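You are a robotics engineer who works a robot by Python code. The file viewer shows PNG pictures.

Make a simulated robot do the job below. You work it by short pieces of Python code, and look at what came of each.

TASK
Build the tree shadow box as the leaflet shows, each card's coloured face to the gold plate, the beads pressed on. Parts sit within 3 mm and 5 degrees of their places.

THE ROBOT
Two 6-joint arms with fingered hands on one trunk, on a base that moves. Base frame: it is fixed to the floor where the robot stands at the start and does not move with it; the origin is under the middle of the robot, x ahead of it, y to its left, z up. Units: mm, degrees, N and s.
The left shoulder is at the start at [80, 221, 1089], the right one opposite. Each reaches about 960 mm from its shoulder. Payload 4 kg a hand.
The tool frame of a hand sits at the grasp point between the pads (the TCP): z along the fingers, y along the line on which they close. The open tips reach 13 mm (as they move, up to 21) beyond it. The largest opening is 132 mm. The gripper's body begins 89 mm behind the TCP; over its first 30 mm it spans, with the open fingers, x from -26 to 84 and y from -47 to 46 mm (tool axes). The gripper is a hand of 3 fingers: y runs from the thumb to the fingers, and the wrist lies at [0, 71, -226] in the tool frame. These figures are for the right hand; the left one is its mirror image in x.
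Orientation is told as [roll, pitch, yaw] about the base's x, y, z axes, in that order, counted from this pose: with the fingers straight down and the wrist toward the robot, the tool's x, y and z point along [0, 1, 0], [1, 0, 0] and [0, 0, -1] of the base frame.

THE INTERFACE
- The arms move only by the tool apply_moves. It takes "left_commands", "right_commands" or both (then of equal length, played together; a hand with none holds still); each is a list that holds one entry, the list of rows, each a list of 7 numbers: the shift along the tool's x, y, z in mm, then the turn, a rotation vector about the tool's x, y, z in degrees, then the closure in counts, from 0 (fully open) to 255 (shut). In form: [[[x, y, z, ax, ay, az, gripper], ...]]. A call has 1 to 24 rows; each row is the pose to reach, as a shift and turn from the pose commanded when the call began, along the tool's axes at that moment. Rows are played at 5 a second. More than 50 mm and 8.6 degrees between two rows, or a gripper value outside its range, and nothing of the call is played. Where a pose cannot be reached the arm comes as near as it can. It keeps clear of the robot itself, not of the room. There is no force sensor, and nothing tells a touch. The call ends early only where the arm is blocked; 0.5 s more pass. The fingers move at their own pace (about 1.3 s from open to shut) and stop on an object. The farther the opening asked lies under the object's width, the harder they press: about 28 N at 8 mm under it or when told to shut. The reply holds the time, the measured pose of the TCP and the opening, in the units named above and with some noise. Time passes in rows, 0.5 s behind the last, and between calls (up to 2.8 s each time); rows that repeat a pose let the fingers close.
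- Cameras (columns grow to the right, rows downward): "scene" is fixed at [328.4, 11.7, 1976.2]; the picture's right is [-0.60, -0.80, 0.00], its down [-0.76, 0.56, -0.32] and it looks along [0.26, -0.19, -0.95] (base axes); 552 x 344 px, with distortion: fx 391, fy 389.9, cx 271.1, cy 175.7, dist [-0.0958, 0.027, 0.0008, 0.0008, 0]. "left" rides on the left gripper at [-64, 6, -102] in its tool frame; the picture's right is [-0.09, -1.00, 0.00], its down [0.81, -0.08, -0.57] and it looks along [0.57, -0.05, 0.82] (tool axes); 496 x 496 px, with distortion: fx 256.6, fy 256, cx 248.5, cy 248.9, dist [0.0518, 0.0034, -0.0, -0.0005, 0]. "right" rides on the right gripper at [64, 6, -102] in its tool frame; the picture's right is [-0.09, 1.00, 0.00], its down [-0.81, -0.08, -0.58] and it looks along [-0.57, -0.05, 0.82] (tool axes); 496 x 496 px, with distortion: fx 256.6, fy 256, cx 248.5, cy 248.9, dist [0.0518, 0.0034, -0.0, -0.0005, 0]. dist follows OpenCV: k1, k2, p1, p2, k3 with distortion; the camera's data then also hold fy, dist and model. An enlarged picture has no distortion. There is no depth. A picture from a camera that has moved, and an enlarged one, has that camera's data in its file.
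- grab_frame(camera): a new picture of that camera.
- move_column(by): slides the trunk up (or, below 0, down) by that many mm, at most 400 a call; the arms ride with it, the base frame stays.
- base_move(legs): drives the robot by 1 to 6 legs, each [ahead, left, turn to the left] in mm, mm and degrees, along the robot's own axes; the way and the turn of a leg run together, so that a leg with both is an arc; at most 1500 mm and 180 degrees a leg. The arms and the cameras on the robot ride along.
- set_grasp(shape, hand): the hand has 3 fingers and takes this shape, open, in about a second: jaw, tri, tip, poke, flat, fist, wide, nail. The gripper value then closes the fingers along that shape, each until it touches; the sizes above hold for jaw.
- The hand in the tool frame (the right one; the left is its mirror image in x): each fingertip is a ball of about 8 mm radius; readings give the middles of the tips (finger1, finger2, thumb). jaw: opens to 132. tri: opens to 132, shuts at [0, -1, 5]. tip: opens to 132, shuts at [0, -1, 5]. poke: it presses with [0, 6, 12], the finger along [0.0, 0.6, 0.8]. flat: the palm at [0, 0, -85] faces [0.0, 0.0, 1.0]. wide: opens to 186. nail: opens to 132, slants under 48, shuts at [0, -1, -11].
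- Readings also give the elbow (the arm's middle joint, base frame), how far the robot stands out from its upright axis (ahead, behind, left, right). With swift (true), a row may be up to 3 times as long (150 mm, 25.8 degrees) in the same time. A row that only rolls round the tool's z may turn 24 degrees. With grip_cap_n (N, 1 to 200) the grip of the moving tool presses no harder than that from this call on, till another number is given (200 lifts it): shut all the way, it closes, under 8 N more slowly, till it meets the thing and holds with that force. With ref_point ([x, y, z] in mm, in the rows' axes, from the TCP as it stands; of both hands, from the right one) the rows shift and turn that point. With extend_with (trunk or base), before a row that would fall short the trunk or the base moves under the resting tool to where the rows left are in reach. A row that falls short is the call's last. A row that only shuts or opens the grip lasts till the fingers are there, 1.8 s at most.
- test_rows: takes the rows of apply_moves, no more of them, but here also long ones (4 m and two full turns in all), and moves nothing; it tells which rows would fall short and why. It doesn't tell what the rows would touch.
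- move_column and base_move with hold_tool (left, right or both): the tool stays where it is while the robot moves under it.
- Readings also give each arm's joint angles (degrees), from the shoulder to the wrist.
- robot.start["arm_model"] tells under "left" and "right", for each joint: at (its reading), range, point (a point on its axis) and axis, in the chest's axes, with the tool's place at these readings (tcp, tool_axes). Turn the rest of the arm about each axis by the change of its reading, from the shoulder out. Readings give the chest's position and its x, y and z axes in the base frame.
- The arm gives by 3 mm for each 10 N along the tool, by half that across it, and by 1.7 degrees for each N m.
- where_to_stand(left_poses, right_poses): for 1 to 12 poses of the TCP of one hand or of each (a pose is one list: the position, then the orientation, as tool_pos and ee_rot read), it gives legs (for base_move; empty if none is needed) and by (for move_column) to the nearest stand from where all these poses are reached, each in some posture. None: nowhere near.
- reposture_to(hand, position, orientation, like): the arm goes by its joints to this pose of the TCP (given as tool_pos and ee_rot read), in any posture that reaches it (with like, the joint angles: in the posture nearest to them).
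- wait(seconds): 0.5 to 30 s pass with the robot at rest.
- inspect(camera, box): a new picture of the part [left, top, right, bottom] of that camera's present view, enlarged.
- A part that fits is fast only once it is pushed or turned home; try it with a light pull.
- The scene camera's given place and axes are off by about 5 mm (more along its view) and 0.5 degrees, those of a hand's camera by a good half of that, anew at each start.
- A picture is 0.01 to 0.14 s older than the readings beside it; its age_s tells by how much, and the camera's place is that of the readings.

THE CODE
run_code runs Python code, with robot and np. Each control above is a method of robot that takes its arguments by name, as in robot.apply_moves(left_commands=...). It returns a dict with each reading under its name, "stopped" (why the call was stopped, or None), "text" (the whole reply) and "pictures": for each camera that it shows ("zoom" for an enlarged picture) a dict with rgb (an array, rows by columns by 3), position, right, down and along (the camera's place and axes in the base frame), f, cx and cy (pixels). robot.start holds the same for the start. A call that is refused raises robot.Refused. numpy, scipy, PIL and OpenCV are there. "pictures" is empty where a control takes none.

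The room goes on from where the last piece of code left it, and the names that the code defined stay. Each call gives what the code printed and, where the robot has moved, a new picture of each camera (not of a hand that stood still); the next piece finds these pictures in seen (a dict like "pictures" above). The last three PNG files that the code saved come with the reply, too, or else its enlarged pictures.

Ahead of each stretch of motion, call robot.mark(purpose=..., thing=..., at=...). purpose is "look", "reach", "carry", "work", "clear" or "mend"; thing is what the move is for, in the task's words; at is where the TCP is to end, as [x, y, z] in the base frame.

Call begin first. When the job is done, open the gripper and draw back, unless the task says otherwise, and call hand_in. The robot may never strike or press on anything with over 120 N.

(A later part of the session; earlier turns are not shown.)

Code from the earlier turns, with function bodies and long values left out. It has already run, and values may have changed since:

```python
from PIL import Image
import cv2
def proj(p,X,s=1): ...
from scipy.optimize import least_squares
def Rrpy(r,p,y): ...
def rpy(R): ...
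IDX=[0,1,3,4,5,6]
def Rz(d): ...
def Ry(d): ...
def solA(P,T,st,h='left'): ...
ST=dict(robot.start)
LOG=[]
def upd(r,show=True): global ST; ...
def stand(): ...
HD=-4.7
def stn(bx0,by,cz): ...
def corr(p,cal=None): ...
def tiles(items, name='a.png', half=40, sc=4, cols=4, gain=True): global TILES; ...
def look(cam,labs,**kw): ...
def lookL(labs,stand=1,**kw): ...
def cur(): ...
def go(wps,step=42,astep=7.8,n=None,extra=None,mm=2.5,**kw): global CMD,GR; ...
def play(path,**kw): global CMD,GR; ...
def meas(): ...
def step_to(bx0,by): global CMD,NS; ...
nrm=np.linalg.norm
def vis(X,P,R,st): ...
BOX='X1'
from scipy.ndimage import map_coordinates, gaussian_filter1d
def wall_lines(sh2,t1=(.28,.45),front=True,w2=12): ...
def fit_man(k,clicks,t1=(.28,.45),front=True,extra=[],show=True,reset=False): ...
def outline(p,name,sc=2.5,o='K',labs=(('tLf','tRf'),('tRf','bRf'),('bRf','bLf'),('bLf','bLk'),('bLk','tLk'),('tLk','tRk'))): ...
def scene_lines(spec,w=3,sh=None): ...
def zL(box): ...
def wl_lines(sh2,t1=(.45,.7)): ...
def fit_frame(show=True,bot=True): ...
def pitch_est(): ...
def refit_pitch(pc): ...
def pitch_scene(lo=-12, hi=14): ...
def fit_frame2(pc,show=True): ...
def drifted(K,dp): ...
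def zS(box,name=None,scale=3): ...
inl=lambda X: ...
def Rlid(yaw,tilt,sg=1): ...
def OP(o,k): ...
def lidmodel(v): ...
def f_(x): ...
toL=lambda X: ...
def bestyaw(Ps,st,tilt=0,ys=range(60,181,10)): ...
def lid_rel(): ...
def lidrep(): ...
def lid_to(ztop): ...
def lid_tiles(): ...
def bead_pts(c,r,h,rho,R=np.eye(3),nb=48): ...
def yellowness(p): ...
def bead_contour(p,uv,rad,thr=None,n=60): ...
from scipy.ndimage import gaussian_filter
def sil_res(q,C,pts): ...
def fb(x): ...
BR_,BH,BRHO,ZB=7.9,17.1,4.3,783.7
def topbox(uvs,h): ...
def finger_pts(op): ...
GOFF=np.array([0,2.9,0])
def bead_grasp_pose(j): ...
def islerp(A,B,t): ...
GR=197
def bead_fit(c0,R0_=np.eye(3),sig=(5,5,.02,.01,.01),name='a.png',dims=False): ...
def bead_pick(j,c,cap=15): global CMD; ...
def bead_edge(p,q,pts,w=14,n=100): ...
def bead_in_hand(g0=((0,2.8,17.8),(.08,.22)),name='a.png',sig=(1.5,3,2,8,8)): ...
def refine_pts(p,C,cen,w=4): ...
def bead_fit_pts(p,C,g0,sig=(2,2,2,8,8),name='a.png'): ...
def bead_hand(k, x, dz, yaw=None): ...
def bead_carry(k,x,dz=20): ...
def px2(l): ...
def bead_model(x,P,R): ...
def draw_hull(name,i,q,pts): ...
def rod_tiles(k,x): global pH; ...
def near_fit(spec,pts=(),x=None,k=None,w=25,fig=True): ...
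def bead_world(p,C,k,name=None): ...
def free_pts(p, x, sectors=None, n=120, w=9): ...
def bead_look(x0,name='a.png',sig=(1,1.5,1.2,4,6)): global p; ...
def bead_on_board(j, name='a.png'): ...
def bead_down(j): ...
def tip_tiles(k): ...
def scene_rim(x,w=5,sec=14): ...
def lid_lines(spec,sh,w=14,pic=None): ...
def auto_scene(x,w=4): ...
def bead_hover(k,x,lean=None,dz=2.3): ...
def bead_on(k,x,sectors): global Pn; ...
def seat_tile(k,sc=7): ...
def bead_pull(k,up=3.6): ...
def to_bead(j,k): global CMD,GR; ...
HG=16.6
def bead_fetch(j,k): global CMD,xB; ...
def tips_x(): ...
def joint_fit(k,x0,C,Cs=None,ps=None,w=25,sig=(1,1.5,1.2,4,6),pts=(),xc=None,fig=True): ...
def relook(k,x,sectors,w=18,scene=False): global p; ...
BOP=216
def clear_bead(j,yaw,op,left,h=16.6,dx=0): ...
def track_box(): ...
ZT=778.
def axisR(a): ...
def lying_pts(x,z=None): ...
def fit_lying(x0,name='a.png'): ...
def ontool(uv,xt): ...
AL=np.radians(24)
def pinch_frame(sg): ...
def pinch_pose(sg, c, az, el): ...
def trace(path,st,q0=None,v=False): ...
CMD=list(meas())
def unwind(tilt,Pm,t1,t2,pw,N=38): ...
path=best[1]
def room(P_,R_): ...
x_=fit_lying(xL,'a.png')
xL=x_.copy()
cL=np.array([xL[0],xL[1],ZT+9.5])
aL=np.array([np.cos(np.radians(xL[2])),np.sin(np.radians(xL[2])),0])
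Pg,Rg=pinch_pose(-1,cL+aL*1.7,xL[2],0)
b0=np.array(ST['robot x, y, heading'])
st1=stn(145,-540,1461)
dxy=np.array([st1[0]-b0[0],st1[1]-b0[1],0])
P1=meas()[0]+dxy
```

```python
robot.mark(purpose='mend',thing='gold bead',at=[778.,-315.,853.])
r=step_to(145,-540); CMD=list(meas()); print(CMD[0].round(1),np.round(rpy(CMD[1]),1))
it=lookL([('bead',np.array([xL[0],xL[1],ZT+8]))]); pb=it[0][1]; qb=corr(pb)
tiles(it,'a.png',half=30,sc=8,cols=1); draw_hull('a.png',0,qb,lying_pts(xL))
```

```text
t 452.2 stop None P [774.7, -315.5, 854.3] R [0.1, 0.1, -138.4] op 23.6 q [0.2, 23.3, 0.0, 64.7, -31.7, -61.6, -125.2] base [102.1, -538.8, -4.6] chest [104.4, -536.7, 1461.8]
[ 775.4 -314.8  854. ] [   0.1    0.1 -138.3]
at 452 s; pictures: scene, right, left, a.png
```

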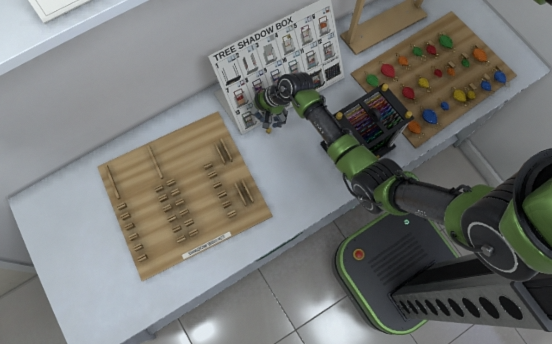

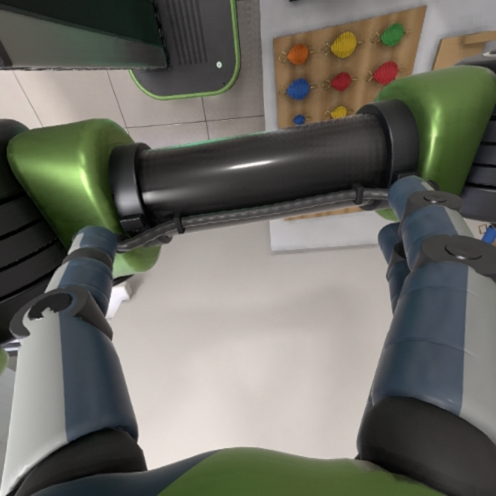

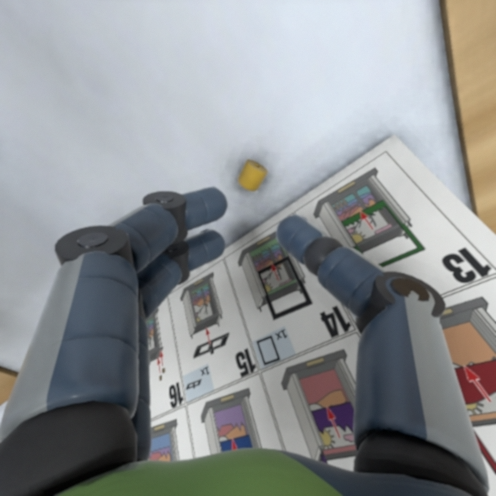

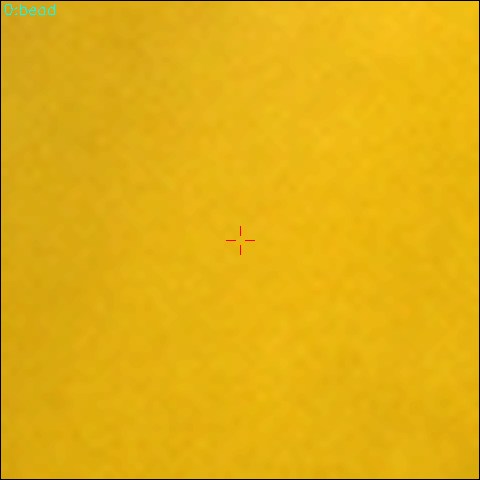

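```python
def fit_hand_lying(x0,name='a.png',freez=True):
    it=lookL([('bead',np.array([x0[0],x0[1],ZT+8]))]); pb=it[0][1]; qb=corr(pb); x=np.r_[x0,ZT]
    for w in (30,14,8):
        C=bead_edge(pb,qb,lying_pts(x[:3],x[3]),w=w)
        x=least_squares(lambda x:np.r_[sil_res(qb,C,lying_pts(x[:3],x[3])),(x[3]-ZT)*(1. if freez else 100)],x,loss='soft_l1',f_scale=.7).x
    print('n',len(C),x.round(2),'rms',sil_res(qb,C,lying_pts(x[:3],x[3])).std().round(2))
    tiles([('bead',pb,np.array([x[0],x[1],x[3]+8]))],name,half=160,sc=2,cols=1); draw_hull(name,0,qb,lying_pts(x[:3],x[3])); return x,pb,qb,C
xh,pb,qb,Cb=fit_hand_lying(xL); xh2,_,_,_=fit_hand_lying(xL,'b.png',False)
print(cur()[0].round(2),np.round(rpy(cur()[1]),2))
# triangulate with the scene camera
ps=look('scene',[('bead',np.array([xL[0],xL[1],ZT+8]))])[0][1]; tiles([('s',ps,np.array([xL[0],xL[1],ZT+8]))],'c.png',half=80,sc=4,cols=1)
```

```text
n 100 [ 774.4 -310.5  -72.3  776.7] rms 2.14
n 100 [ 774.1 -310.3  -72.   778. ] rms 2.2
[ 776.  -314.1  853.6] [   0.1    0.1 -138.3]
at 452 s; pictures: a.png, b.png, c.png
```

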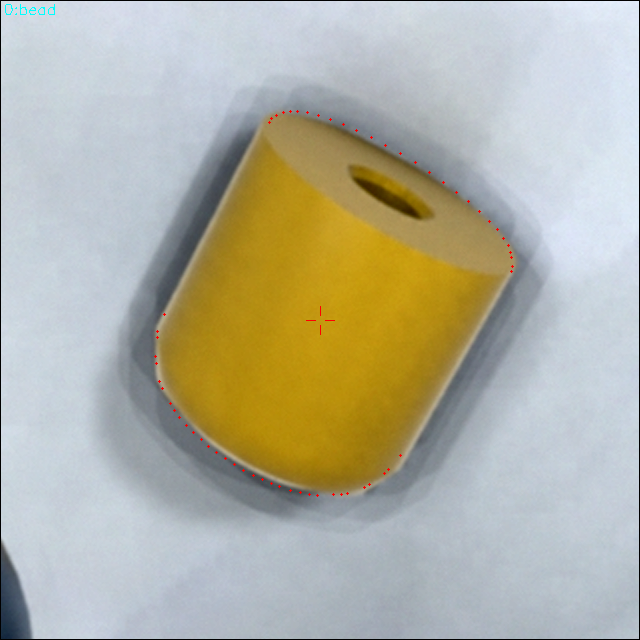

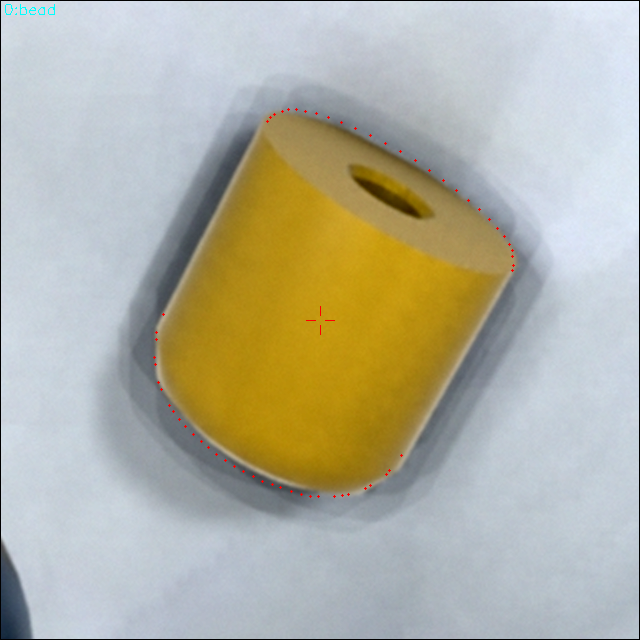

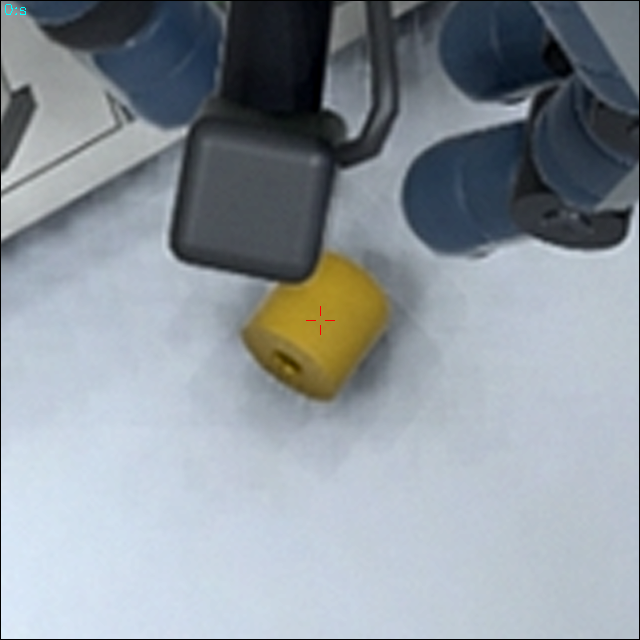

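```python
print(ST['left_fingertips'])
xL=np.array([774.2,-310.4,-72.1]); aL=np.array([np.cos(np.radians(xL[2])),np.sin(np.radians(xL[2])),0])
Pg,Rg=pinch_pose(-1,np.array([xL[0],xL[1],ZT+11])+aL*1.8,xL[2],0); print(Pg.round(1))
CMD=list(cur())
robot.mark(purpose='mend',thing='gold bead',at=[float(v) for v in Pg])
r=go([(Pg+[0,0,20],Rg,208),(Pg,Rg,208)],step=22)
xh,pb,qb,Cb=fit_hand_lying(xL); print(cur()[0].round(2),np.round(rpy(cur()[1]),2),ST['left_fingertips'])
```

```text
[[-12.4, 19.5, 5.5], [12.4, 19.7, 6.1], [-0.3, -20.7, 3.6]]
[ 778.8 -316.6  793.5]
t 453.6 stop None P [779.2, -318.2, 794.9] R [0.1, 0.1, -138.4] op 23.6 q [-0.1, 27.0, 0.0, 48.6, -36.5, -51.5, -116.6] base [102.1, -538.8, -4.6] chest [104.1, -537.9, 1461.8]
n 100 [ 774.1 -310.5  -71.9  777.2] rms 2.36
[ 779.3 -317.6  793. ] [   0.1    0.  -138.4] [[-12.4, 19.5, 5.5], [12.4, 19.7, 6.1], [-0.3, -20.7, 3.6]]
at 454 s; pictures: scene, left, a.png
```

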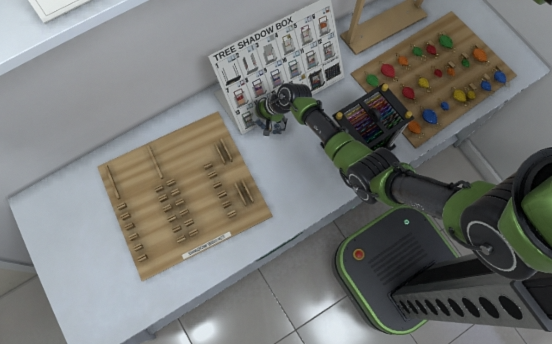

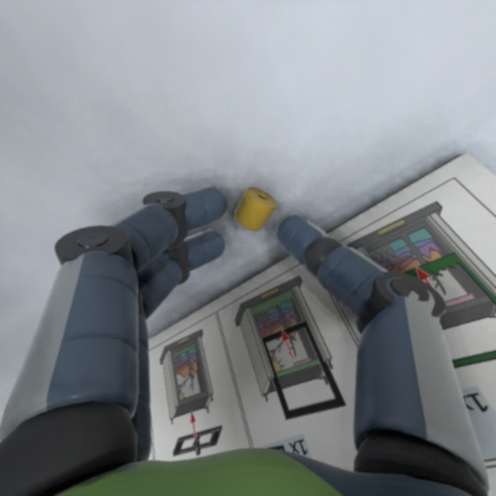

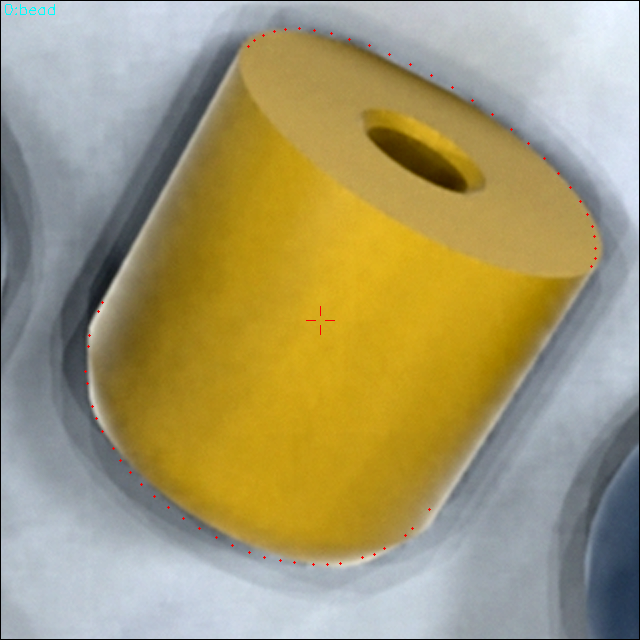

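```python
P_,R_=cur()
def axv(az): return np.array([np.cos(np.radians(az)),np.sin(np.radians(az)),0])
ct=R_.T@(np.array([xh[0],xh[1],xh[3]+BR_])-P_); at_=R_.T@axv(xh[2]); a_t,n_t,m_t=pinch_frame(-1)
print('centre in tool',ct.round(2),'axis',at_.round(3),a_t.round(3))
print('pinch pt rel. centre: along',((m_t-ct)@a_t).round(2),'perp',((m_t-ct)@n_t).round(2),'z',(m_t-ct)[2].round(2))
# free depth fit
x=xh.copy()
for w in (10,6):
    C=bead_edge(pb,qb,lying_pts(x[:3],x[3]),w=w); x=least_squares(lambda x:sil_res(qb,C,lying_pts(x[:3],x[3])),x,loss='soft_l1',f_scale=.7).x
print(x.round(2), (R_.T@(np.array([x[0],x[1],x[3]+BR_])-P_)).round(2))
ft=np.array([l['left_fingertips'] for l in LOG[-4:]]); print(ft[1:].mean(0).round(1))
gs=[(l['left_opening'],l['left_fingertips']) for l in LOG if 'left_fingertips' in l and 8<l['left_opening']<17]
for g_ in gs[-12:]: print(g_)
# draw fingertip balls
im=robot.inspect(camera='left',box=[170,140,350,320])['pictures']['zoom']; im['cam']='left'; q_=corr(im); a=im['rgb'].copy(); a=cv2.resize(a,None,fx=2,fy=2,interpolation=cv2.INTER_CUBIC)
for f_ in ft[1:].mean(0):
    X=P_+R_@f_; uv=proj(q_,X)[0]*2+.5; rr=8/nrm(X-q_['position'])*q_['f']*2; cv2.circle(a,(int(uv[0]),int(uv[1])),int(rr),(255,0,0),1)
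Image.fromarray(a).save('a.png')
```

```text
centre in tool [-8.7 -0.9  7.9] axis [0.9 0.4 0. ] [0.9 0.4 0. ]
pinch pt rel. centre: along 2.8 perp -0.3 z -3.38
[ 774.2 -310.5  -71.8  777.2] [-8.7 -0.9  7.9]
[[-12.4  19.5   5.5]
 [ 12.4  19.7   6.1]
 [ -0.3 -20.7   3.6]]
(10.8, [[-12.4, 13.1, 5.2], [11.9, 14.4, 4.8], [-0.2, -14.3, 3.8]])
(10.8, [[-12.4, 13.1, 5.2], [11.9, 14.4, 4.8], [-0.2, -14.3, 3.8]])
(10.8, [[-12.4, 13.1, 5.2], [11.9, 14.4, 4.8], [-0.2, -14.3, 3.8]])
(16.1, [[-12.3, 14.3, 4.5], [11.2, 15.2, 5.5], [-0.2, -16.9, 4.1]])
(9.3, [[-12.2, 11.0, 5.9], [11.7, 11.5, 4.5], [-0.1, -12.0, 2.7]])
(9.3, [[-12.2, 11.0, 5.9], [11.7, 11.5, 4.5], [-0.1, -12.0, 2.7]])
(9.3, [[-12.2, 11.0, 5.9], [11.7, 11.5, 4.5], [-0.1, -12.0, 2.7]])
(9.3, [[-12.2, 11.0, 5.9], [11.7, 11.5, 4.5], [-0.1, -12.0, 2.7]])
(9.3, [[-12.2, 11.0, 5.9], [11.7, 11.5, 4.5], [-0.1, -12.0, 2.7]])
(9.3, [[-12.2, 11.0, 5.9], [11.7, 11.5, 4.5], [-0.1, -12.0, 2.7]])
(9.7, [[-12.2, 7.1, 3.4], [12.1, 13.4, 5.3], [-0.1, -9.4, 2.0]])
(8.6, [[-11.9, 6.9, 4.1], [11.9, 12.7, 3.5], [-0.1, -9.4, 2.0]])
at 454 s; pictures: a.png
```

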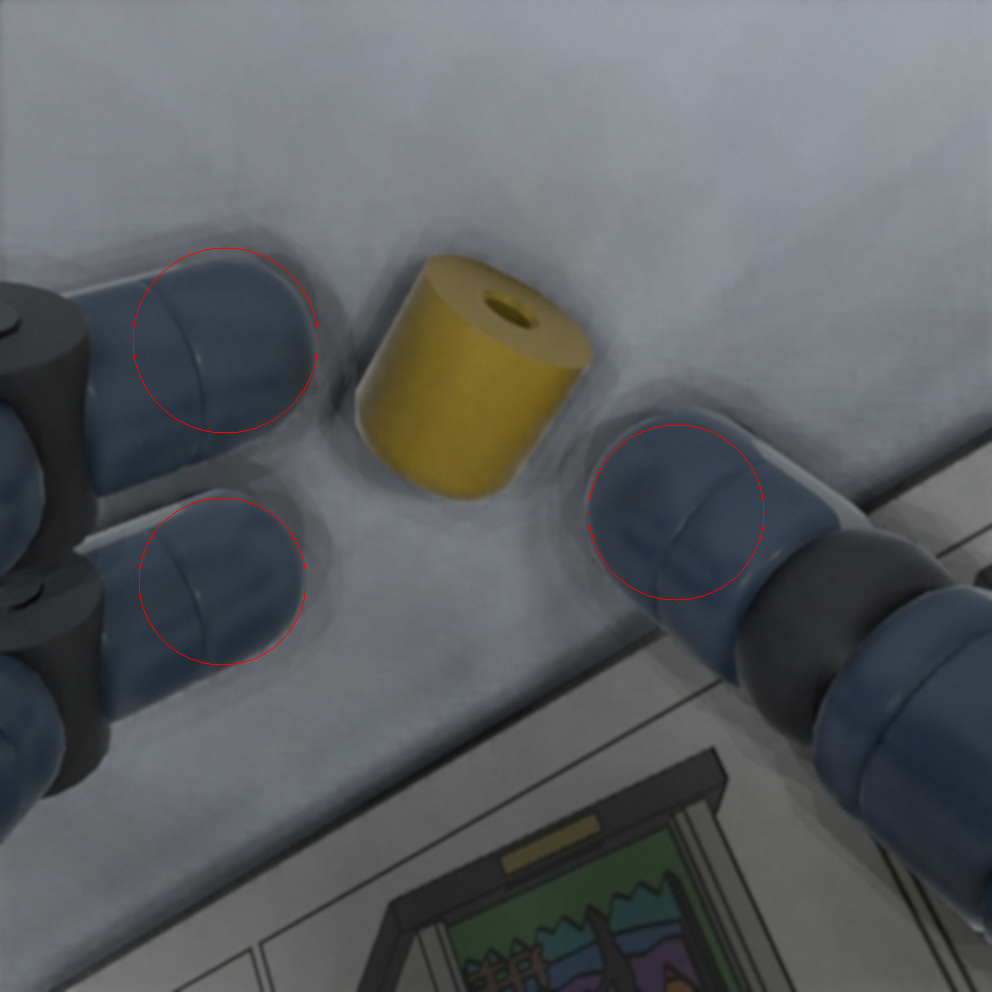

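```python
dlt=R_@(-1.1*a_t+0.2*n_t+np.array([0,0,2.5])); print(dlt.round(2))
P1=CMD[0]+dlt
robot.mark(purpose='mend',thing='gold bead',at=[float(v) for v in P1])
r=play([(P1,CMD[1],212),(P1,CMD[1],216),(P1,CMD[1],255)],grip_cap_n=7)
print(ST['left_fingertips'])
def handzoom(name='a.png',box=(190,150,330,290)):
    im=robot.inspect(camera='left',box=list(box))['pictures']['zoom']; a=cv2.resize(im['rgb'],None,fx=1.6,fy=1.6,interpolation=cv2.INTER_CUBIC); Image.fromarray(a).save(name)
handzoom()
```

```text
[-0.5  1.  -2.5]
t 455.2 stop None P [780.4, -318.3, 794.0] R [0.1, 0.0, -138.4] op 16.8 q [0.0, 27.3, 0.0, 47.7, -36.7, -51.0, -116.3] base [102.1, -538.8, -4.6] chest [103.6, -538.2, 1461.9]
[[-11.8, 15.4, 3.6], [11.9, 10.9, 3.3], [0.3, -13.6, 2.4]]
at 455 s; pictures: scene, left, a.png
```

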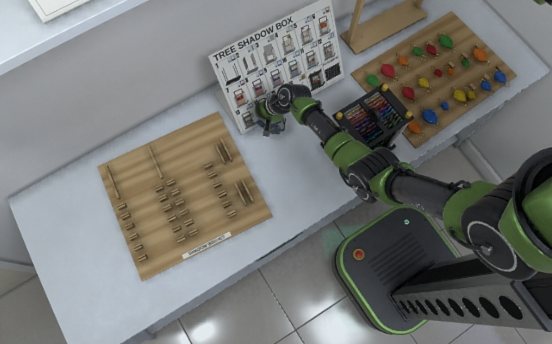

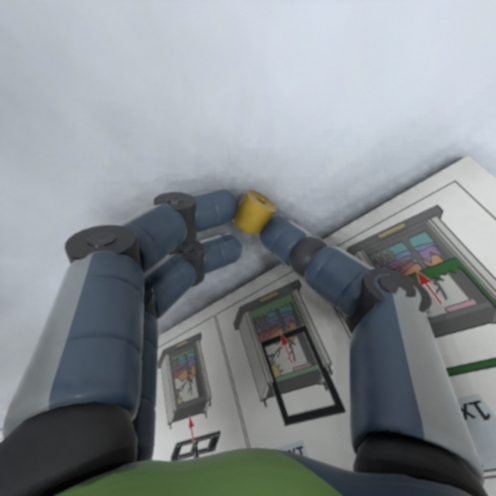

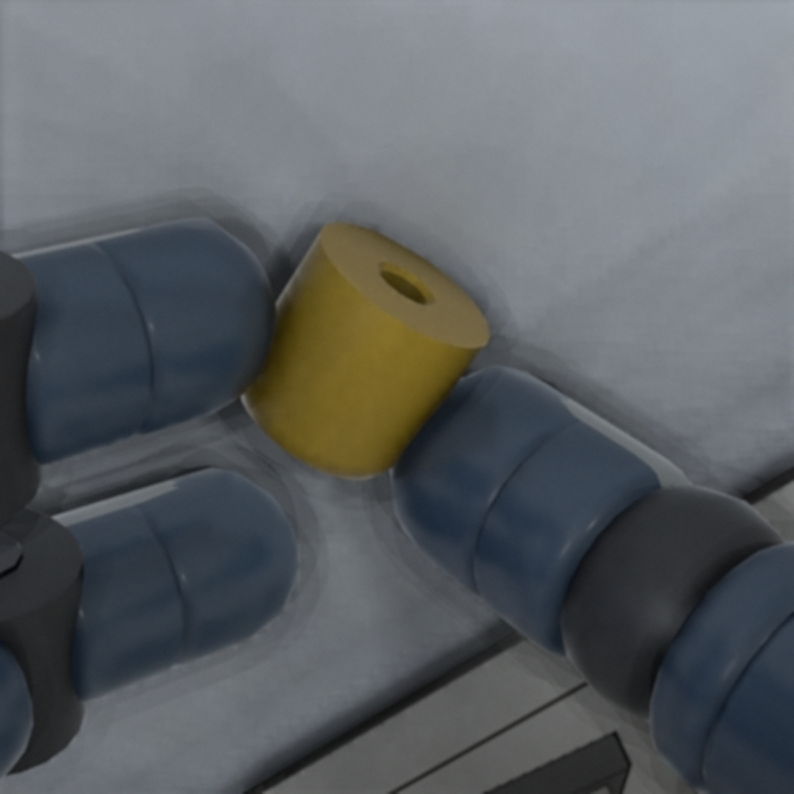

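```python
def held_pts(y,P_,R_):
    # y: centre in tool (3), azimuth in tool xy, elevation toward tool z
    a=np.array([np.cos(np.radians(y[3]))*np.cos(np.radians(y[4])),np.sin(np.radians(y[3]))*np.cos(np.radians(y[4])),np.sin(np.radians(y[4]))])
    aw=R_@a; c=P_+R_@y[:3]; return bead_pts(c-aw*BH/2,BR_,BH,BRHO,axisR(aw)),c,aw,a
def rim_pts(y,P_,R_,r=BR_,n=72,h=0):
    _,c,aw,_a=held_pts(y,P_,R_); t=np.linspace(0,2*np.pi,n,endpoint=False); return c+aw*(h-BH/2)+np.stack([r*np.cos(t),r*np.sin(t),0*t],1)@axisR(aw).T
def grad_snap(p,uv,w=6,sig=3):
    im=gaussian_filter(p['rgb'].astype(float),(1,1,0)); T_=np.roll(uv,-1,0)-np.roll(uv,1,0); N=np.stack([T_[:,1],-T_[:,0]],1); N/=nrm(N,axis=1)[:,None]; ss=np.arange(-w,w+.01,.25); o=[]; G=[]
    for c_,n_ in zip(uv,N):
        Q=(c_+ss[:,None]*n_).T[::-1]; g=nrm(np.stack([gaussian_filter1d(map_coordinates(im[...,k],Q,order=1,mode='nearest'),sig,order=1) for k in range(3)],1),axis=1); k=np.argmax(g); o.append(c_+ss[k]*n_); G.append(g[k] if 2<k<len(ss)-3 else 0)
    return np.array(o),np.array(G)
def fit_held(y0,name='a.png',ws=(24,12,7)):
    P_,R_=cur(); pb=lookL([('bead',P_+R_@y0[:3])])[0][1]; qb=corr(pb); y=np.array(y0,float)
    for w in ws:
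        C=bead_edge(pb,qb,held_pts(y,P_,R_)[0],w=w); Cr,G=grad_snap(pb,proj(qb,rim_pts(y,P_,R_)),w); Cr=Cr[G>.25*np.median(G)]
        f=lambda y:np.r_[sil_res(qb,C,held_pts(y,P_,R_)[0]),sil_res(qb,Cr,rim_pts(y,P_,R_))]
        y=least_squares(f,y,loss='soft_l1',f_scale=.7).x
    a_t,n_t,m_t=pinch_frame(-1); ft=np.array(ST['left_fingertips']); a=held_pts(y,P_,R_)[3]
    print('held',y.round(2),'n',len(C),len(Cr),'rms',f(y).std().round(2),'| pinch h',[(round(float((p_-y[:3])@a+BH/2),1),round(float(nrm(np.cross(p_-y[:3],a))),1)) for p_ in ft])
    tiles([('bead',pb,P_+R_@y[:3])],name,half=200,sc=2,cols=1); draw_hull(name,0,qb,held_pts(y,P_,R_)[0]); draw_hull(name,0,qb,rim_pts(y,P_,R_)); draw_hull(name,0,qb,rim_pts(y,P_,R_,r=2.55))
    return y,pb,qb,C,Cr
yh,*_=fit_held(np.array([-7.7,-.6,6,24,0])); print(cur()[0].round(2))
```

```text
held [-7.3 -0.1  6.8 25.   1.2] n 64 72 rms 2.37 | pinch h [(10.9, 16.3), (30.5, 4.3), (9.6, 16.0)]
[ 779.9 -316.2  792.2]
at 455 s; pictures: a.png
```

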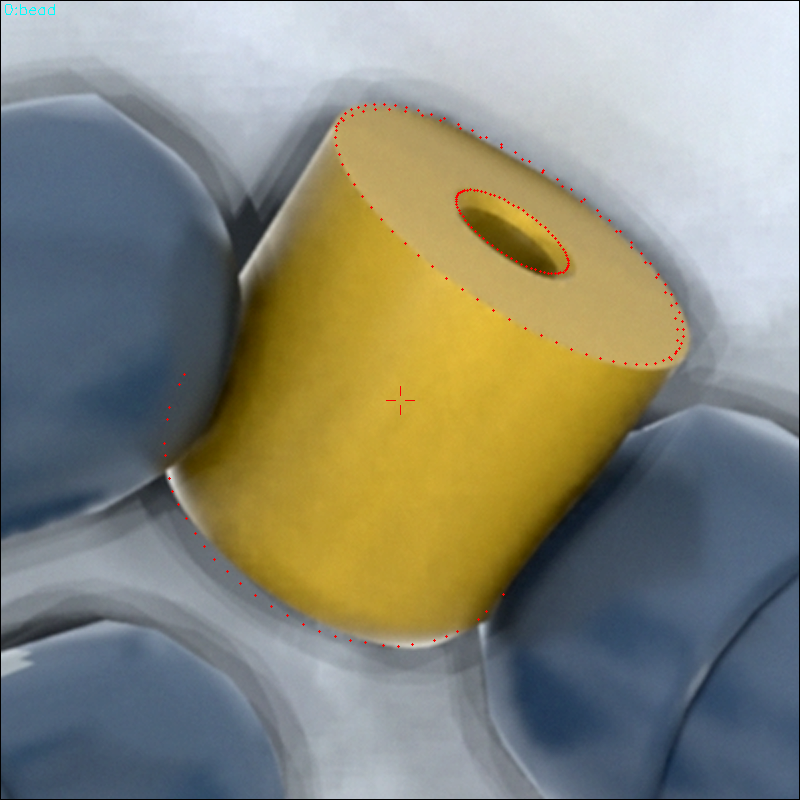

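```python
P2=CMD[0]+[0,0,-2.6]
r=play([(P2+[0,0,1.6],CMD[1],255),(P2,CMD[1],255)],grip_cap_n=2)
print(ST['left_fingertips']); yh,*_=fit_held(yh); print(cur()[0].round(2))
```

```text
t 456.2 stop None P [780.6, -318.2, 794.5] R [-0.1, 0.0, -138.4] op 14.7 q [0.0, 27.8, 0.0, 46.8, -36.9, -50.8, -116.1] base [102.1, -538.8, -4.6] chest [102.3, -538.5, 1461.5]
[[-11.8, 15.4, 3.6], [12.1, 11.7, 4.0], [0.4, -13.0, 2.8]]
held [-7.3 -0.1  7.1 25.2  1.1] n 65 72 rms 2.4 | pinch h [(11.1, 16.3), (31.1, 4.2), (10.0, 15.6)]
[ 778.6 -317.1  792.2]
at 456 s; pictures: scene, a.png
```

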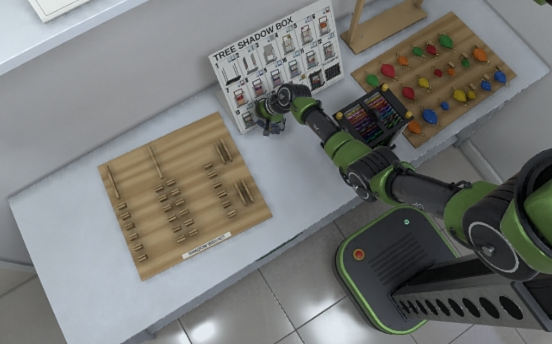

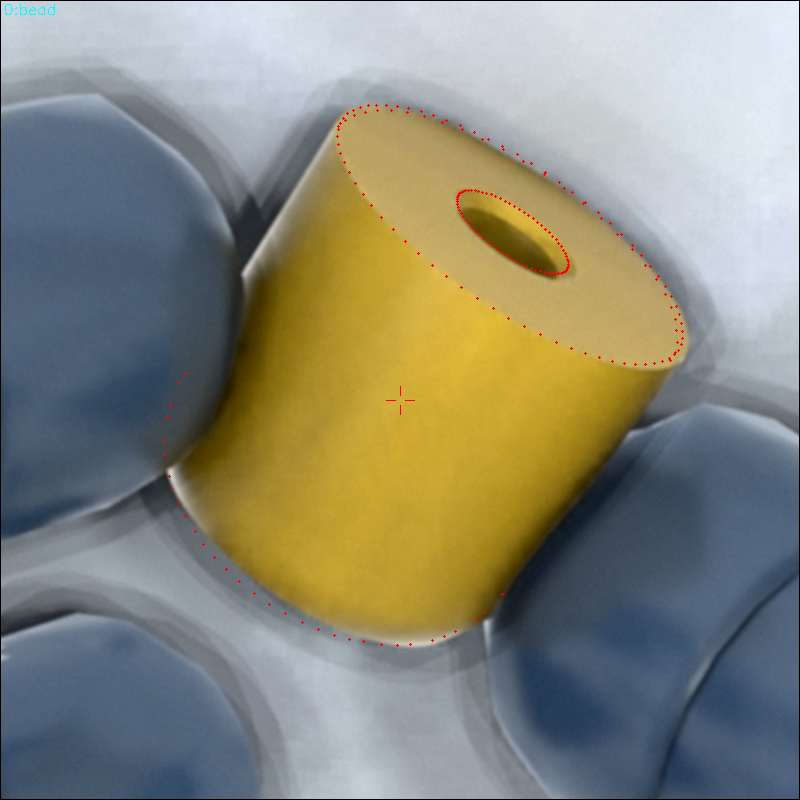

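```python
P3=CMD[0].copy(); P3[2]=793+6
robot.mark(purpose='mend',thing='gold bead',at=[float(v) for v in P3])
r=play([(CMD[0]+[0,0,2],CMD[1],255),(CMD[0]+[0,0,6],CMD[1],255),(P3,CMD[1],255)],grip_cap_n=7)
print(ST['left_fingertips']); yh,*_=fit_held(yh); print(cur()[0].round(2))
```

```text
t 457.5 stop None P [778.8, -317.3, 799.0] R [0.0, 0.1, -138.4] op 10.5 q [0.0, 26.7, 0.0, 49.8, -36.0, -52.1, -117.4] base [102.2, -538.8, -4.6] chest [106.4, -537.2, 1462.0]
[[-12.4, 14.0, 5.3], [12.9, 8.0, 3.1], [0.3, -12.6, 2.9]]
held [-7.1  0.2  8.8 27.1  0.9] n 61 72 rms 2.3 | pinch h [(10.1, 15.2), (29.8, 6.4), (9.2, 15.9)]
[ 778.2 -316.7  798.1]
at 457 s; pictures: scene, left, a.png
```

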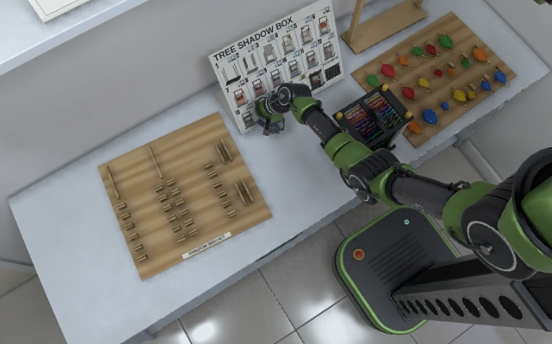

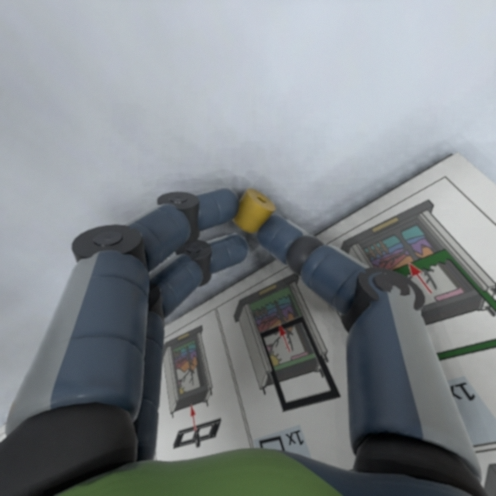

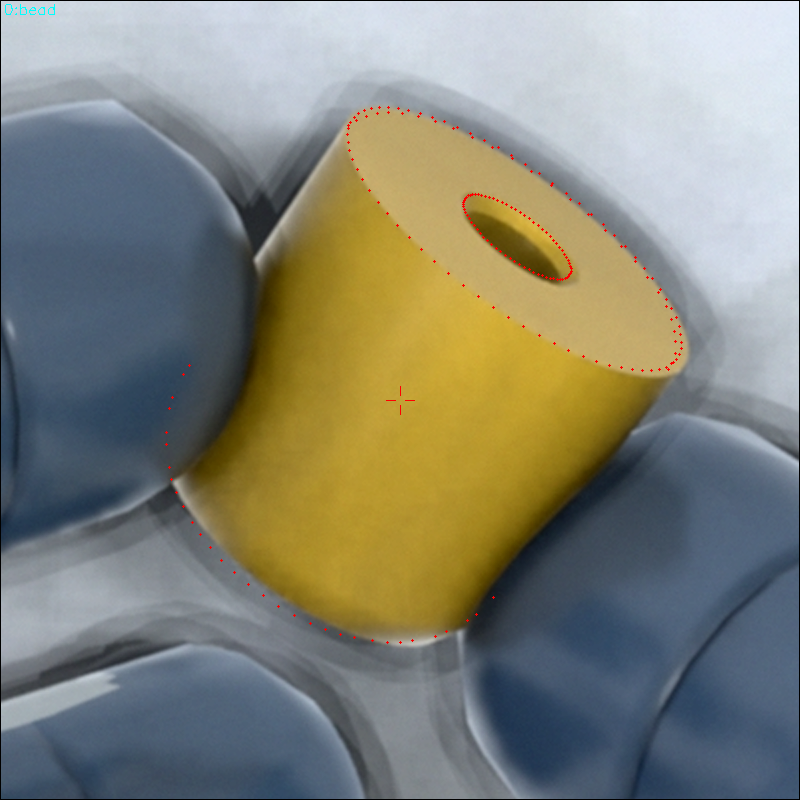

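```python
yh,*_=fit_held(yh,ws=(12,7))
r=upd(robot.wait(seconds=2)); print(ST['left_fingertips']); yh,*_=fit_held(yh)
```

```text
held [-7.   0.1  9.  27.1  1. ] n 61 72 rms 2.29 | pinch h [(10.0, 15.3), (29.7, 6.6), (9.1, 15.9)]
t 459.5 stop None P [779.4, -317.2, 798.2] R [0.1, 0.1, -138.4] op 9.4 q [0.1, 26.7, 0.0, 49.9, -36.0, -52.1, -117.5] base [102.1, -538.8, -4.6] chest [106.6, -537.1, 1462.0]
[[-12.4, 14.0, 5.3], [12.2, 7.2, 3.6], [0.3, -12.6, 2.9]]
held [-7.2 -0.1  8.7 27.6  0.8] n 60 72 rms 2.37 | pinch h [(10.4, 15.3), (29.0, 6.0), (9.3, 15.7)]
at 459 s; pictures: scene, a.png
```

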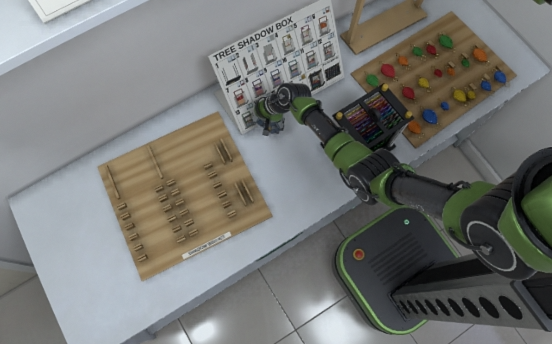

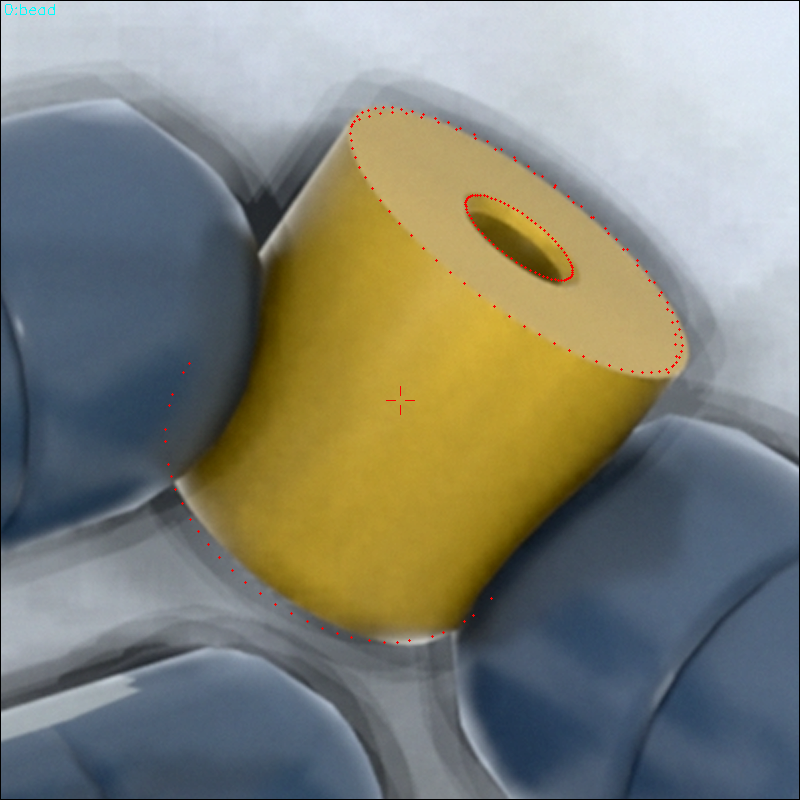

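```python
def raw(): return robot.inspect(camera='left',box=[214,168,297,251])['pictures']['zoom']['rgb']
i0=raw(); r=upd(robot.wait(seconds=3)); i1=raw(); print(ST['left_fingertips']); yh,*_=fit_held(yh,ws=(12,7))
g0=i0.mean(2); g1=i1.mean(2); Image.fromarray(np.clip(np.stack([g0,g1,g1],2)*1.8,0,255).astype(np.uint8)).resize((992,992),Image.BICUBIC).save('a.png')
```

```text
t 462.5 stop None P [779.4, -317.2, 798.2] R [0.1, 0.1, -138.4] op 8.6 q [0.1, 26.7, 0.0, 49.8, -36.0, -52.1, -117.5] base [102.1, -538.8, -4.6] chest [106.6, -537.1, 1462.0]
[[-11.9, 13.7, 4.4], [12.2, 7.2, 3.6], [0.3, -12.6, 2.9]]
held [-7.  -0.7  9.4 27.6  1. ] n 59 72 rms 2.35 | pinch h [(10.8, 15.9), (29.2, 6.5), (9.4, 15.4)]
at 462 s; pictures: scene, a.png
```

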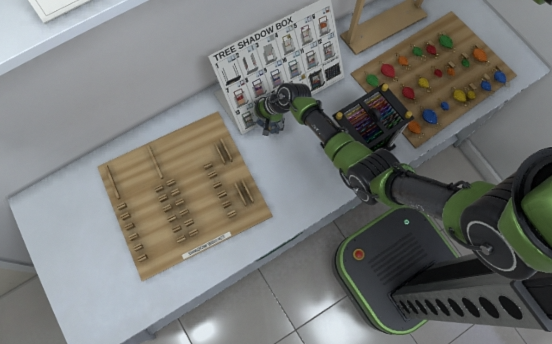

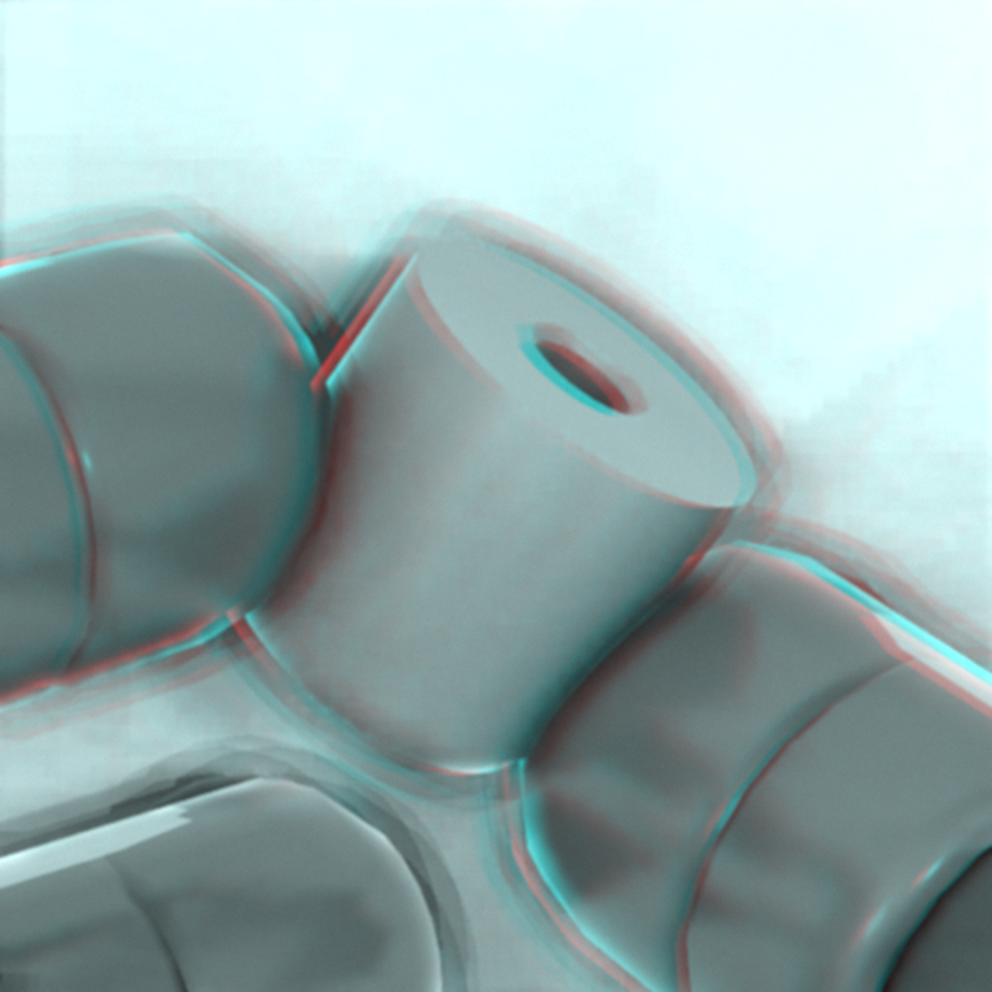

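```python
for l in LOG[-48:]:
    print(l['time'],l['left_tool_pos'],l['left_ee_rot'],l['left_opening'],l['left_fingertips'])
```

```text
374.6 [595.0, 14.1, 802.4] [-0.2, 0.2, 150.3] 6.9 [[-12.4, 13.0, 5.1], [12.5, 8.5, 4.0], [0.0, -8.8, 2.2]]
375.8 [593.0, 10.4, 844.2] [-0.2, 0.2, 150.3] 6.7 [[-12.5, 12.4, 5.1], [12.5, 8.5, 4.0], [-0.7, -9.5, 3.2]]
377.3 [595.6, 11.2, 904.0] [-0.2, 0.2, 150.3] 6.0 [[-12.5, 12.4, 5.1], [12.5, 8.5, 4.0], [-0.7, -9.5, 3.2]]
382.1 [498.0, -598.4, 1046.2] [3.6, -9.8, 114.6] 4.3 [[-12.1, 11.1, 4.2], [12.2, 8.4, 5.2], [0.6, -10.5, 4.6]]
383.4 [498.9, -596.4, 1024.8] [0.9, -4.8, 114.9] 4.3 [[-12.1, 11.1, 4.2], [12.2, 8.4, 5.2], [0.6, -10.5, 4.6]]
384.0 [498.2, -596.3, 1023.6] [0.8, -4.7, 114.9] 4.3 [[-12.1, 11.1, 4.2], [12.2, 8.4, 5.2], [0.6, -10.5, 4.6]]
385.2 [500.3, -598.1, 1014.0] [0.8, -4.7, 114.9] 4.6 [[-12.1, 11.1, 4.2], [12.2, 8.4, 5.2], [0.6, -10.5, 4.6]]
386.3 [499.4, -599.4, 1012.6] [0.7, -4.5, 114.8] 5.5 [[-11.7, 12.0, 4.3], [12.2, 8.4, 5.2], [-0.7, -9.3, 3.4]]
387.0 [499.4, -599.3, 1013.1] [0.8, -4.7, 114.8] 5.5 [[-11.7, 12.0, 4.3], [12.2, 8.4, 5.2], [-0.7, -9.3, 3.4]]
388.5 [498.1, -597.0, 1016.6] [0.8, -4.7, 114.8] 4.3 [[-12.2, 12.6, 5.8], [11.9, 9.6, 5.4], [0.4, -10.9, 4.2]]
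389.2 [500.7, -599.0, 1015.1] [0.8, -4.7, 114.8] 5.3 [[-12.0, 12.6, 5.1], [12.2, 10.0, 4.6], [0.4, -10.9, 4.2]]
390.7 [500.7, -599.0, 1015.6] [0.8, -4.7, 114.8] 6.0 [[-12.0, 12.6, 5.1], [12.2, 10.0, 4.6], [0.4, -10.9, 4.2]]
391.3 [499.3, -597.3, 1017.3] [0.9, -4.7, 114.8] 4.6 [[-11.9, 12.7, 5.4], [12.2, 10.0, 4.6], [0.1, -10.1, 3.6]]
392.5 [500.2, -598.4, 1019.4] [0.8, -4.7, 114.8] 22.1 [[-11.2, 19.5, 5.4], [11.8, 18.3, 4.7], [0.7, -20.3, 3.8]]
396.6 [569.8, -58.5, 828.5] [0.4, -0.1, 146.9] 21.8 [[-12.2, 18.8, 4.4], [11.8, 18.3, 4.7], [0.7, -20.3, 3.8]]
398.6 [572.5, -60.0, 801.7] [0.1, -0.1, 146.9] 21.8 [[-12.2, 18.8, 4.4], [11.8, 18.3, 4.7], [0.7, -20.3, 3.8]]
400.1 [571.6, -60.2, 802.3] [0.1, -0.1, 146.9] 5.9 [[-11.6, 9.7, 4.8], [11.1, 10.0, 4.0], [0.1, -9.8, 2.9]]
405.0 [603.0, -603.3, 1042.2] [0.8, -5.1, 118.2] 5.5 [[-11.9, 8.4, 4.3], [11.1, 10.0, 4.0], [0.1, -9.8, 2.9]]
406.1 [603.9, -604.3, 1024.1] [0.7, -5.1, 117.7] 5.5 [[-11.9, 8.4, 4.3], [11.1, 10.0, 4.0], [0.1, -9.8, 2.9]]
407.4 [603.6, -603.1, 1015.7] [0.7, -5.1, 117.7] 5.4 [[-11.9, 8.4, 4.3], [11.6, 8.8, 4.6], [0.1, -9.8, 2.9]]
408.4 [602.7, -603.5, 1014.0] [0.4, -5.1, 117.7] 5.8 [[-11.9, 8.4, 4.3], [11.9, 10.1, 4.8], [0.1, -9.8, 2.9]]
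409.1 [602.7, -603.4, 1014.4] [0.7, -5.4, 117.7] 5.4 [[-11.9, 8.4, 4.3], [12.3, 8.7, 5.8], [0.1, -9.8, 2.9]]
410.2 [603.8, -602.7, 1014.9] [0.8, -5.4, 117.6] 4.6 [[-11.9, 8.4, 4.3], [12.0, 10.0, 4.5], [0.5, -11.2, 3.7]]
411.4 [603.5, -602.7, 1016.0] [0.8, -5.4, 117.6] 22.8 [[-12.0, 18.7, 5.4], [11.9, 18.4, 5.9], [0.8, -19.1, 3.1]]
416.3 [585.0, -25.4, 832.8] [0.2, 0.0, -166.0] 22.8 [[-12.0, 18.7, 5.4], [11.9, 18.4, 5.9], [0.8, -19.1, 3.1]]
417.6 [586.6, -24.2, 803.5] [-0.2, 0.3, -166.2] 22.8 [[-12.0, 18.7, 5.4], [11.9, 18.4, 5.9], [0.8, -19.1, 3.1]]
419.2 [587.4, -24.3, 801.8] [-0.2, 0.3, -166.2] 9.7 [[-12.2, 7.1, 3.4], [12.1, 13.4, 5.3], [-0.1, -9.4, 2.0]]
423.0 [615.7, -437.0, 1042.3] [0.8, -5.2, 135.1] 8.6 [[-11.9, 6.9, 4.1], [11.9, 12.7, 3.5], [-0.1, -9.4, 2.0]]
424.6 [615.2, -438.4, 1025.1] [2.0, -6.3, 135.1] 7.3 [[-11.9, 6.9, 4.1], [11.9, 11.3, 4.3], [-0.1, -10.1, 1.9]]
426.3 [615.8, -438.2, 1013.7] [2.0, -6.3, 135.1] 7.9 [[-11.9, 6.9, 4.1], [11.9, 11.3, 4.3], [-0.1, -10.1, 1.9]]
427.4 [616.1, -438.5, 1012.6] [1.8, -6.0, 135.0] 7.5 [[-11.9, 6.9, 4.1], [12.1, 12.5, 4.0], [0.7, -8.9, 2.0]]
428.1 [615.9, -438.8, 1012.3] [1.9, -6.2, 135.1] 7.8 [[-11.9, 6.9, 4.1], [11.9, 11.0, 4.3], [0.0, -9.1, 3.4]]
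429.3 [615.6, -437.5, 1014.0] [2.0, -6.3, 135.0] 4.8 [[-12.2, 7.9, 5.7], [11.2, 12.0, 5.0], [-0.4, -10.6, 4.1]]
430.1 [615.7, -437.6, 1013.5] [2.0, -6.3, 135.0] 5.2 [[-12.2, 7.9, 5.7], [11.2, 12.0, 5.0], [0.3, -10.2, 3.1]]
431.5 [614.3, -437.9, 1014.7] [2.0, -6.2, 135.0] 23.6 [[-11.9, 18.1, 5.0], [11.9, 18.1, 5.0], [-0.2, -20.0, 2.6]]
434.6 [687.6, -156.7, 831.4] [0.2, -0.2, -175.3] 20.0 [[-11.5, 17.7, 4.7], [12.5, 17.7, 5.7], [-0.9, -18.5, 3.8]]
436.4 [689.6, -158.1, 803.2] [-0.1, 0.2, -170.9] 20.0 [[-11.5, 17.7, 4.7], [12.5, 17.7, 5.7], [-0.9, -18.5, 3.8]]
437.9 [689.0, -157.9, 804.8] [-0.1, 0.2, -171.0] 6.2 [[-11.5, 10.2, 5.3], [11.9, 10.7, 5.1], [0.3, -9.9, 2.7]]
441.6 [508.1, -433.0, 1040.7] [1.4, -6.3, 136.7] 0.1 [[-11.8, 2.5, 4.4], [12.5, 2.9, 3.4], [-0.1, -2.2, 1.9]]
446.0 [701.7, -295.2, 863.6] [0.9, -23.5, -2.0] 23.5 [[-12.4, 19.5, 5.5], [12.4, 19.7, 6.1], [-0.3, -20.7, 3.6]]
450.2 [692.6, -321.8, 852.9] [0.0, 0.1, -138.4] 23.5 [[-12.4, 19.5, 5.5], [12.4, 19.7, 6.1], [-0.3, -20.7, 3.6]]
452.2 [774.7, -315.5, 854.3] [0.1, 0.1, -138.4] 23.6 [[-12.4, 19.5, 5.5], [12.4, 19.7, 6.1], [-0.3, -20.7, 3.6]]
453.6 [779.2, -318.2, 794.9] [0.1, 0.1, -138.4] 23.6 [[-12.4, 19.5, 5.5], [12.4, 19.7, 6.1], [-0.3, -20.7, 3.6]]
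455.2 [780.4, -318.3, 794.0] [0.1, 0.0, -138.4] 16.8 [[-11.8, 15.4, 3.6], [11.9, 10.9, 3.3], [0.3, -13.6, 2.4]]
456.2 [780.6, -318.2, 794.5] [-0.1, 0.0, -138.4] 14.7 [[-11.8, 15.4, 3.6], [12.1, 11.7, 4.0], [0.4, -13.0, 2.8]]
457.5 [778.8, -317.3, 799.0] [0.0, 0.1, -138.4] 10.5 [[-12.4, 14.0, 5.3], [12.9, 8.0, 3.1], [0.3, -12.6, 2.9]]
459.5 [779.4, -317.2, 798.2] [0.1, 0.1, -138.4] 9.4 [[-12.4, 14.0, 5.3], [12.2, 7.2, 3.6], [0.3, -12.6, 2.9]]
462.5 [779.4, -317.2, 798.2] [0.1, 0.1, -138.4] 8.6 [[-11.9, 13.7, 4.4], [12.2, 7.2, 3.6], [0.3, -12.6, 2.9]]
at 462 s; pictures: none, as the robot has not moved
```

```python
print('HG',HG,'GOFF',GOFF,'BOP',BOP)
P_,R_=meas(); st=stand()
def lean_pose(y,c,az,el):
    # hand pose that puts the held bead's centre at c with its axis at azimuth az, elevation el
    a=held_pts(y,np.zeros(3),np.eye(3))[3]; up=np.array([0,0,-1.]); up=up-a*(a@up); up/=nrm(up); Mt=np.array([a,up,np.cross(a,up)]).T
    Rw=Rz(az)@Ry(-el)@np.array([[1,0,0],[0,0,1],[0,-1,0.]]).T@Mt.T
    return np.array(c)-Rw@y[:3],Rw
def lowest(P,R,y=None):
    cam=[P+R@np.array([x_,y_,z_]) for x_,z_ in ((-74,-95),(-84,-111)) for y_ in (-9,21)]
    k=np.argmin([c[2] for c in cam]); return cam[k].round(), (held_pts(yh if y is None else y,P,R)[0][:,2].min()-ZT).round(1)
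for az in (-68,-50,-30):
  for el in (56,60):
    c=np.array([750,-340,ZT+(BH/2)*np.sin(np.radians(el))+BR_*np.cos(np.radians(el))]); P,R=lean_pose(yh,c,az,el); m,q,e=solA(P,R,st)
    print(az,el,P.round(),np.round(rpy(R)),round(m),None if q is None else q[IDX].round(),None if e is None else e.round(),room(P,R).round(),lowest(P,R))
tFL=OP(BOX,'tFL')
for psi in (-120,-138,-155,-170):
    R=Rrpy(0,0,psi); P=tFL+[0,0,18]
    print(psi,[(bx,by,round(solA(P,R,stn(bx,by,1461))[0]),round(solA(P+[0,0,25],R,stn(bx,by,1461))[0]),vis(tFL,P,R,stn(bx,by,1461))) for bx in (145,60,0) for by in (-540,-640)])
```

```text
HG 16.6 GOFF [0.  2.9 0. ] BOP 216
-68 56 [ 751. -335.  800.] [  54.  -23. -142.] 12 [  21.   16.   52.   47.  -35. -160.] [ 337. -284. 1113.] [106.   0.  30.] (array([ 682., -236.,  793.]), np.float64(0.2))
-68 60 [ 751. -334.  800.] [  58.  -24. -144.] 4 [  22.   17.   47.   57.  -35. -168.] [ 344. -278. 1116.] [108.  -0.  30.] (array([ 671., -221.,  785.]), np.float64(0.2))
-50 56 [ 749. -335.  800.] [  54.  -23. -124.] 47 [  16.    7.   64.   20.  -25. -120.] [ 285. -306. 1095.] [93.  0. 36.] (array([ 653., -262.,  793.]), np.float64(0.2))
-50 60 [ 749. -334.  800.] [  58.  -24. -126.] 41 [  17.    7.   62.   33.  -22. -131.] [ 286. -304. 1095.] [94. -0. 36.] (array([ 638., -251.,  785.]), np.float64(0.2))
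-30 56 [ 748. -336.  800.] [  54.  -23. -104.] 53 [  8.   2.  70. -27. -28. -58.] [ 253. -320. 1089.] [51.  0. 44.] (array([ 633., -300.,  793.]), np.float64(0.2))
-30 60 [ 747. -335.  800.] [  58.  -24. -106.] 52 [  9.   1.  69. -28. -23. -55.] [ 250. -320. 1088.] [56. -0. 43.] (array([ 614., -294.,  785.]), np.float64(0.2))
-120 [(145, -540, -1, -5, 17), (145, -640, 9, 5, 17), (60, -540, 4, 1, 17), (60, -640, 11, 8, 17), (0, -540, 8, 5, 17), (0, -640, 14, 11, 17)]
-138 [(145, -540, 9, 5, 6), (145, -640, 11, 9, 6), (60, -540, 13, 10, 6), (60, -640, 20, 16, 6), (0, -540, 17, 14, 6), (0, -640, 22, 19, 6)]
-155 [(145, -540, 13, 10, -12), (145, -640, 9, 7, -12), (60, -540, 21, 17, -12), (60, -640, 17, 15, -12), (0, -540, 24, 21, -12), (0, -640, 17, 15, -12)]
-170 [(145, -540, 11, 8, -13), (145, -640, 3, 2, -13), (60, -540, 16, 14, -13), (60, -640, 2, 2, -13), (0, -540, 14, 13, -13), (0, -640, 2, 2, -13)]
at 462 s; pictures: none, as the robot has not moved
```

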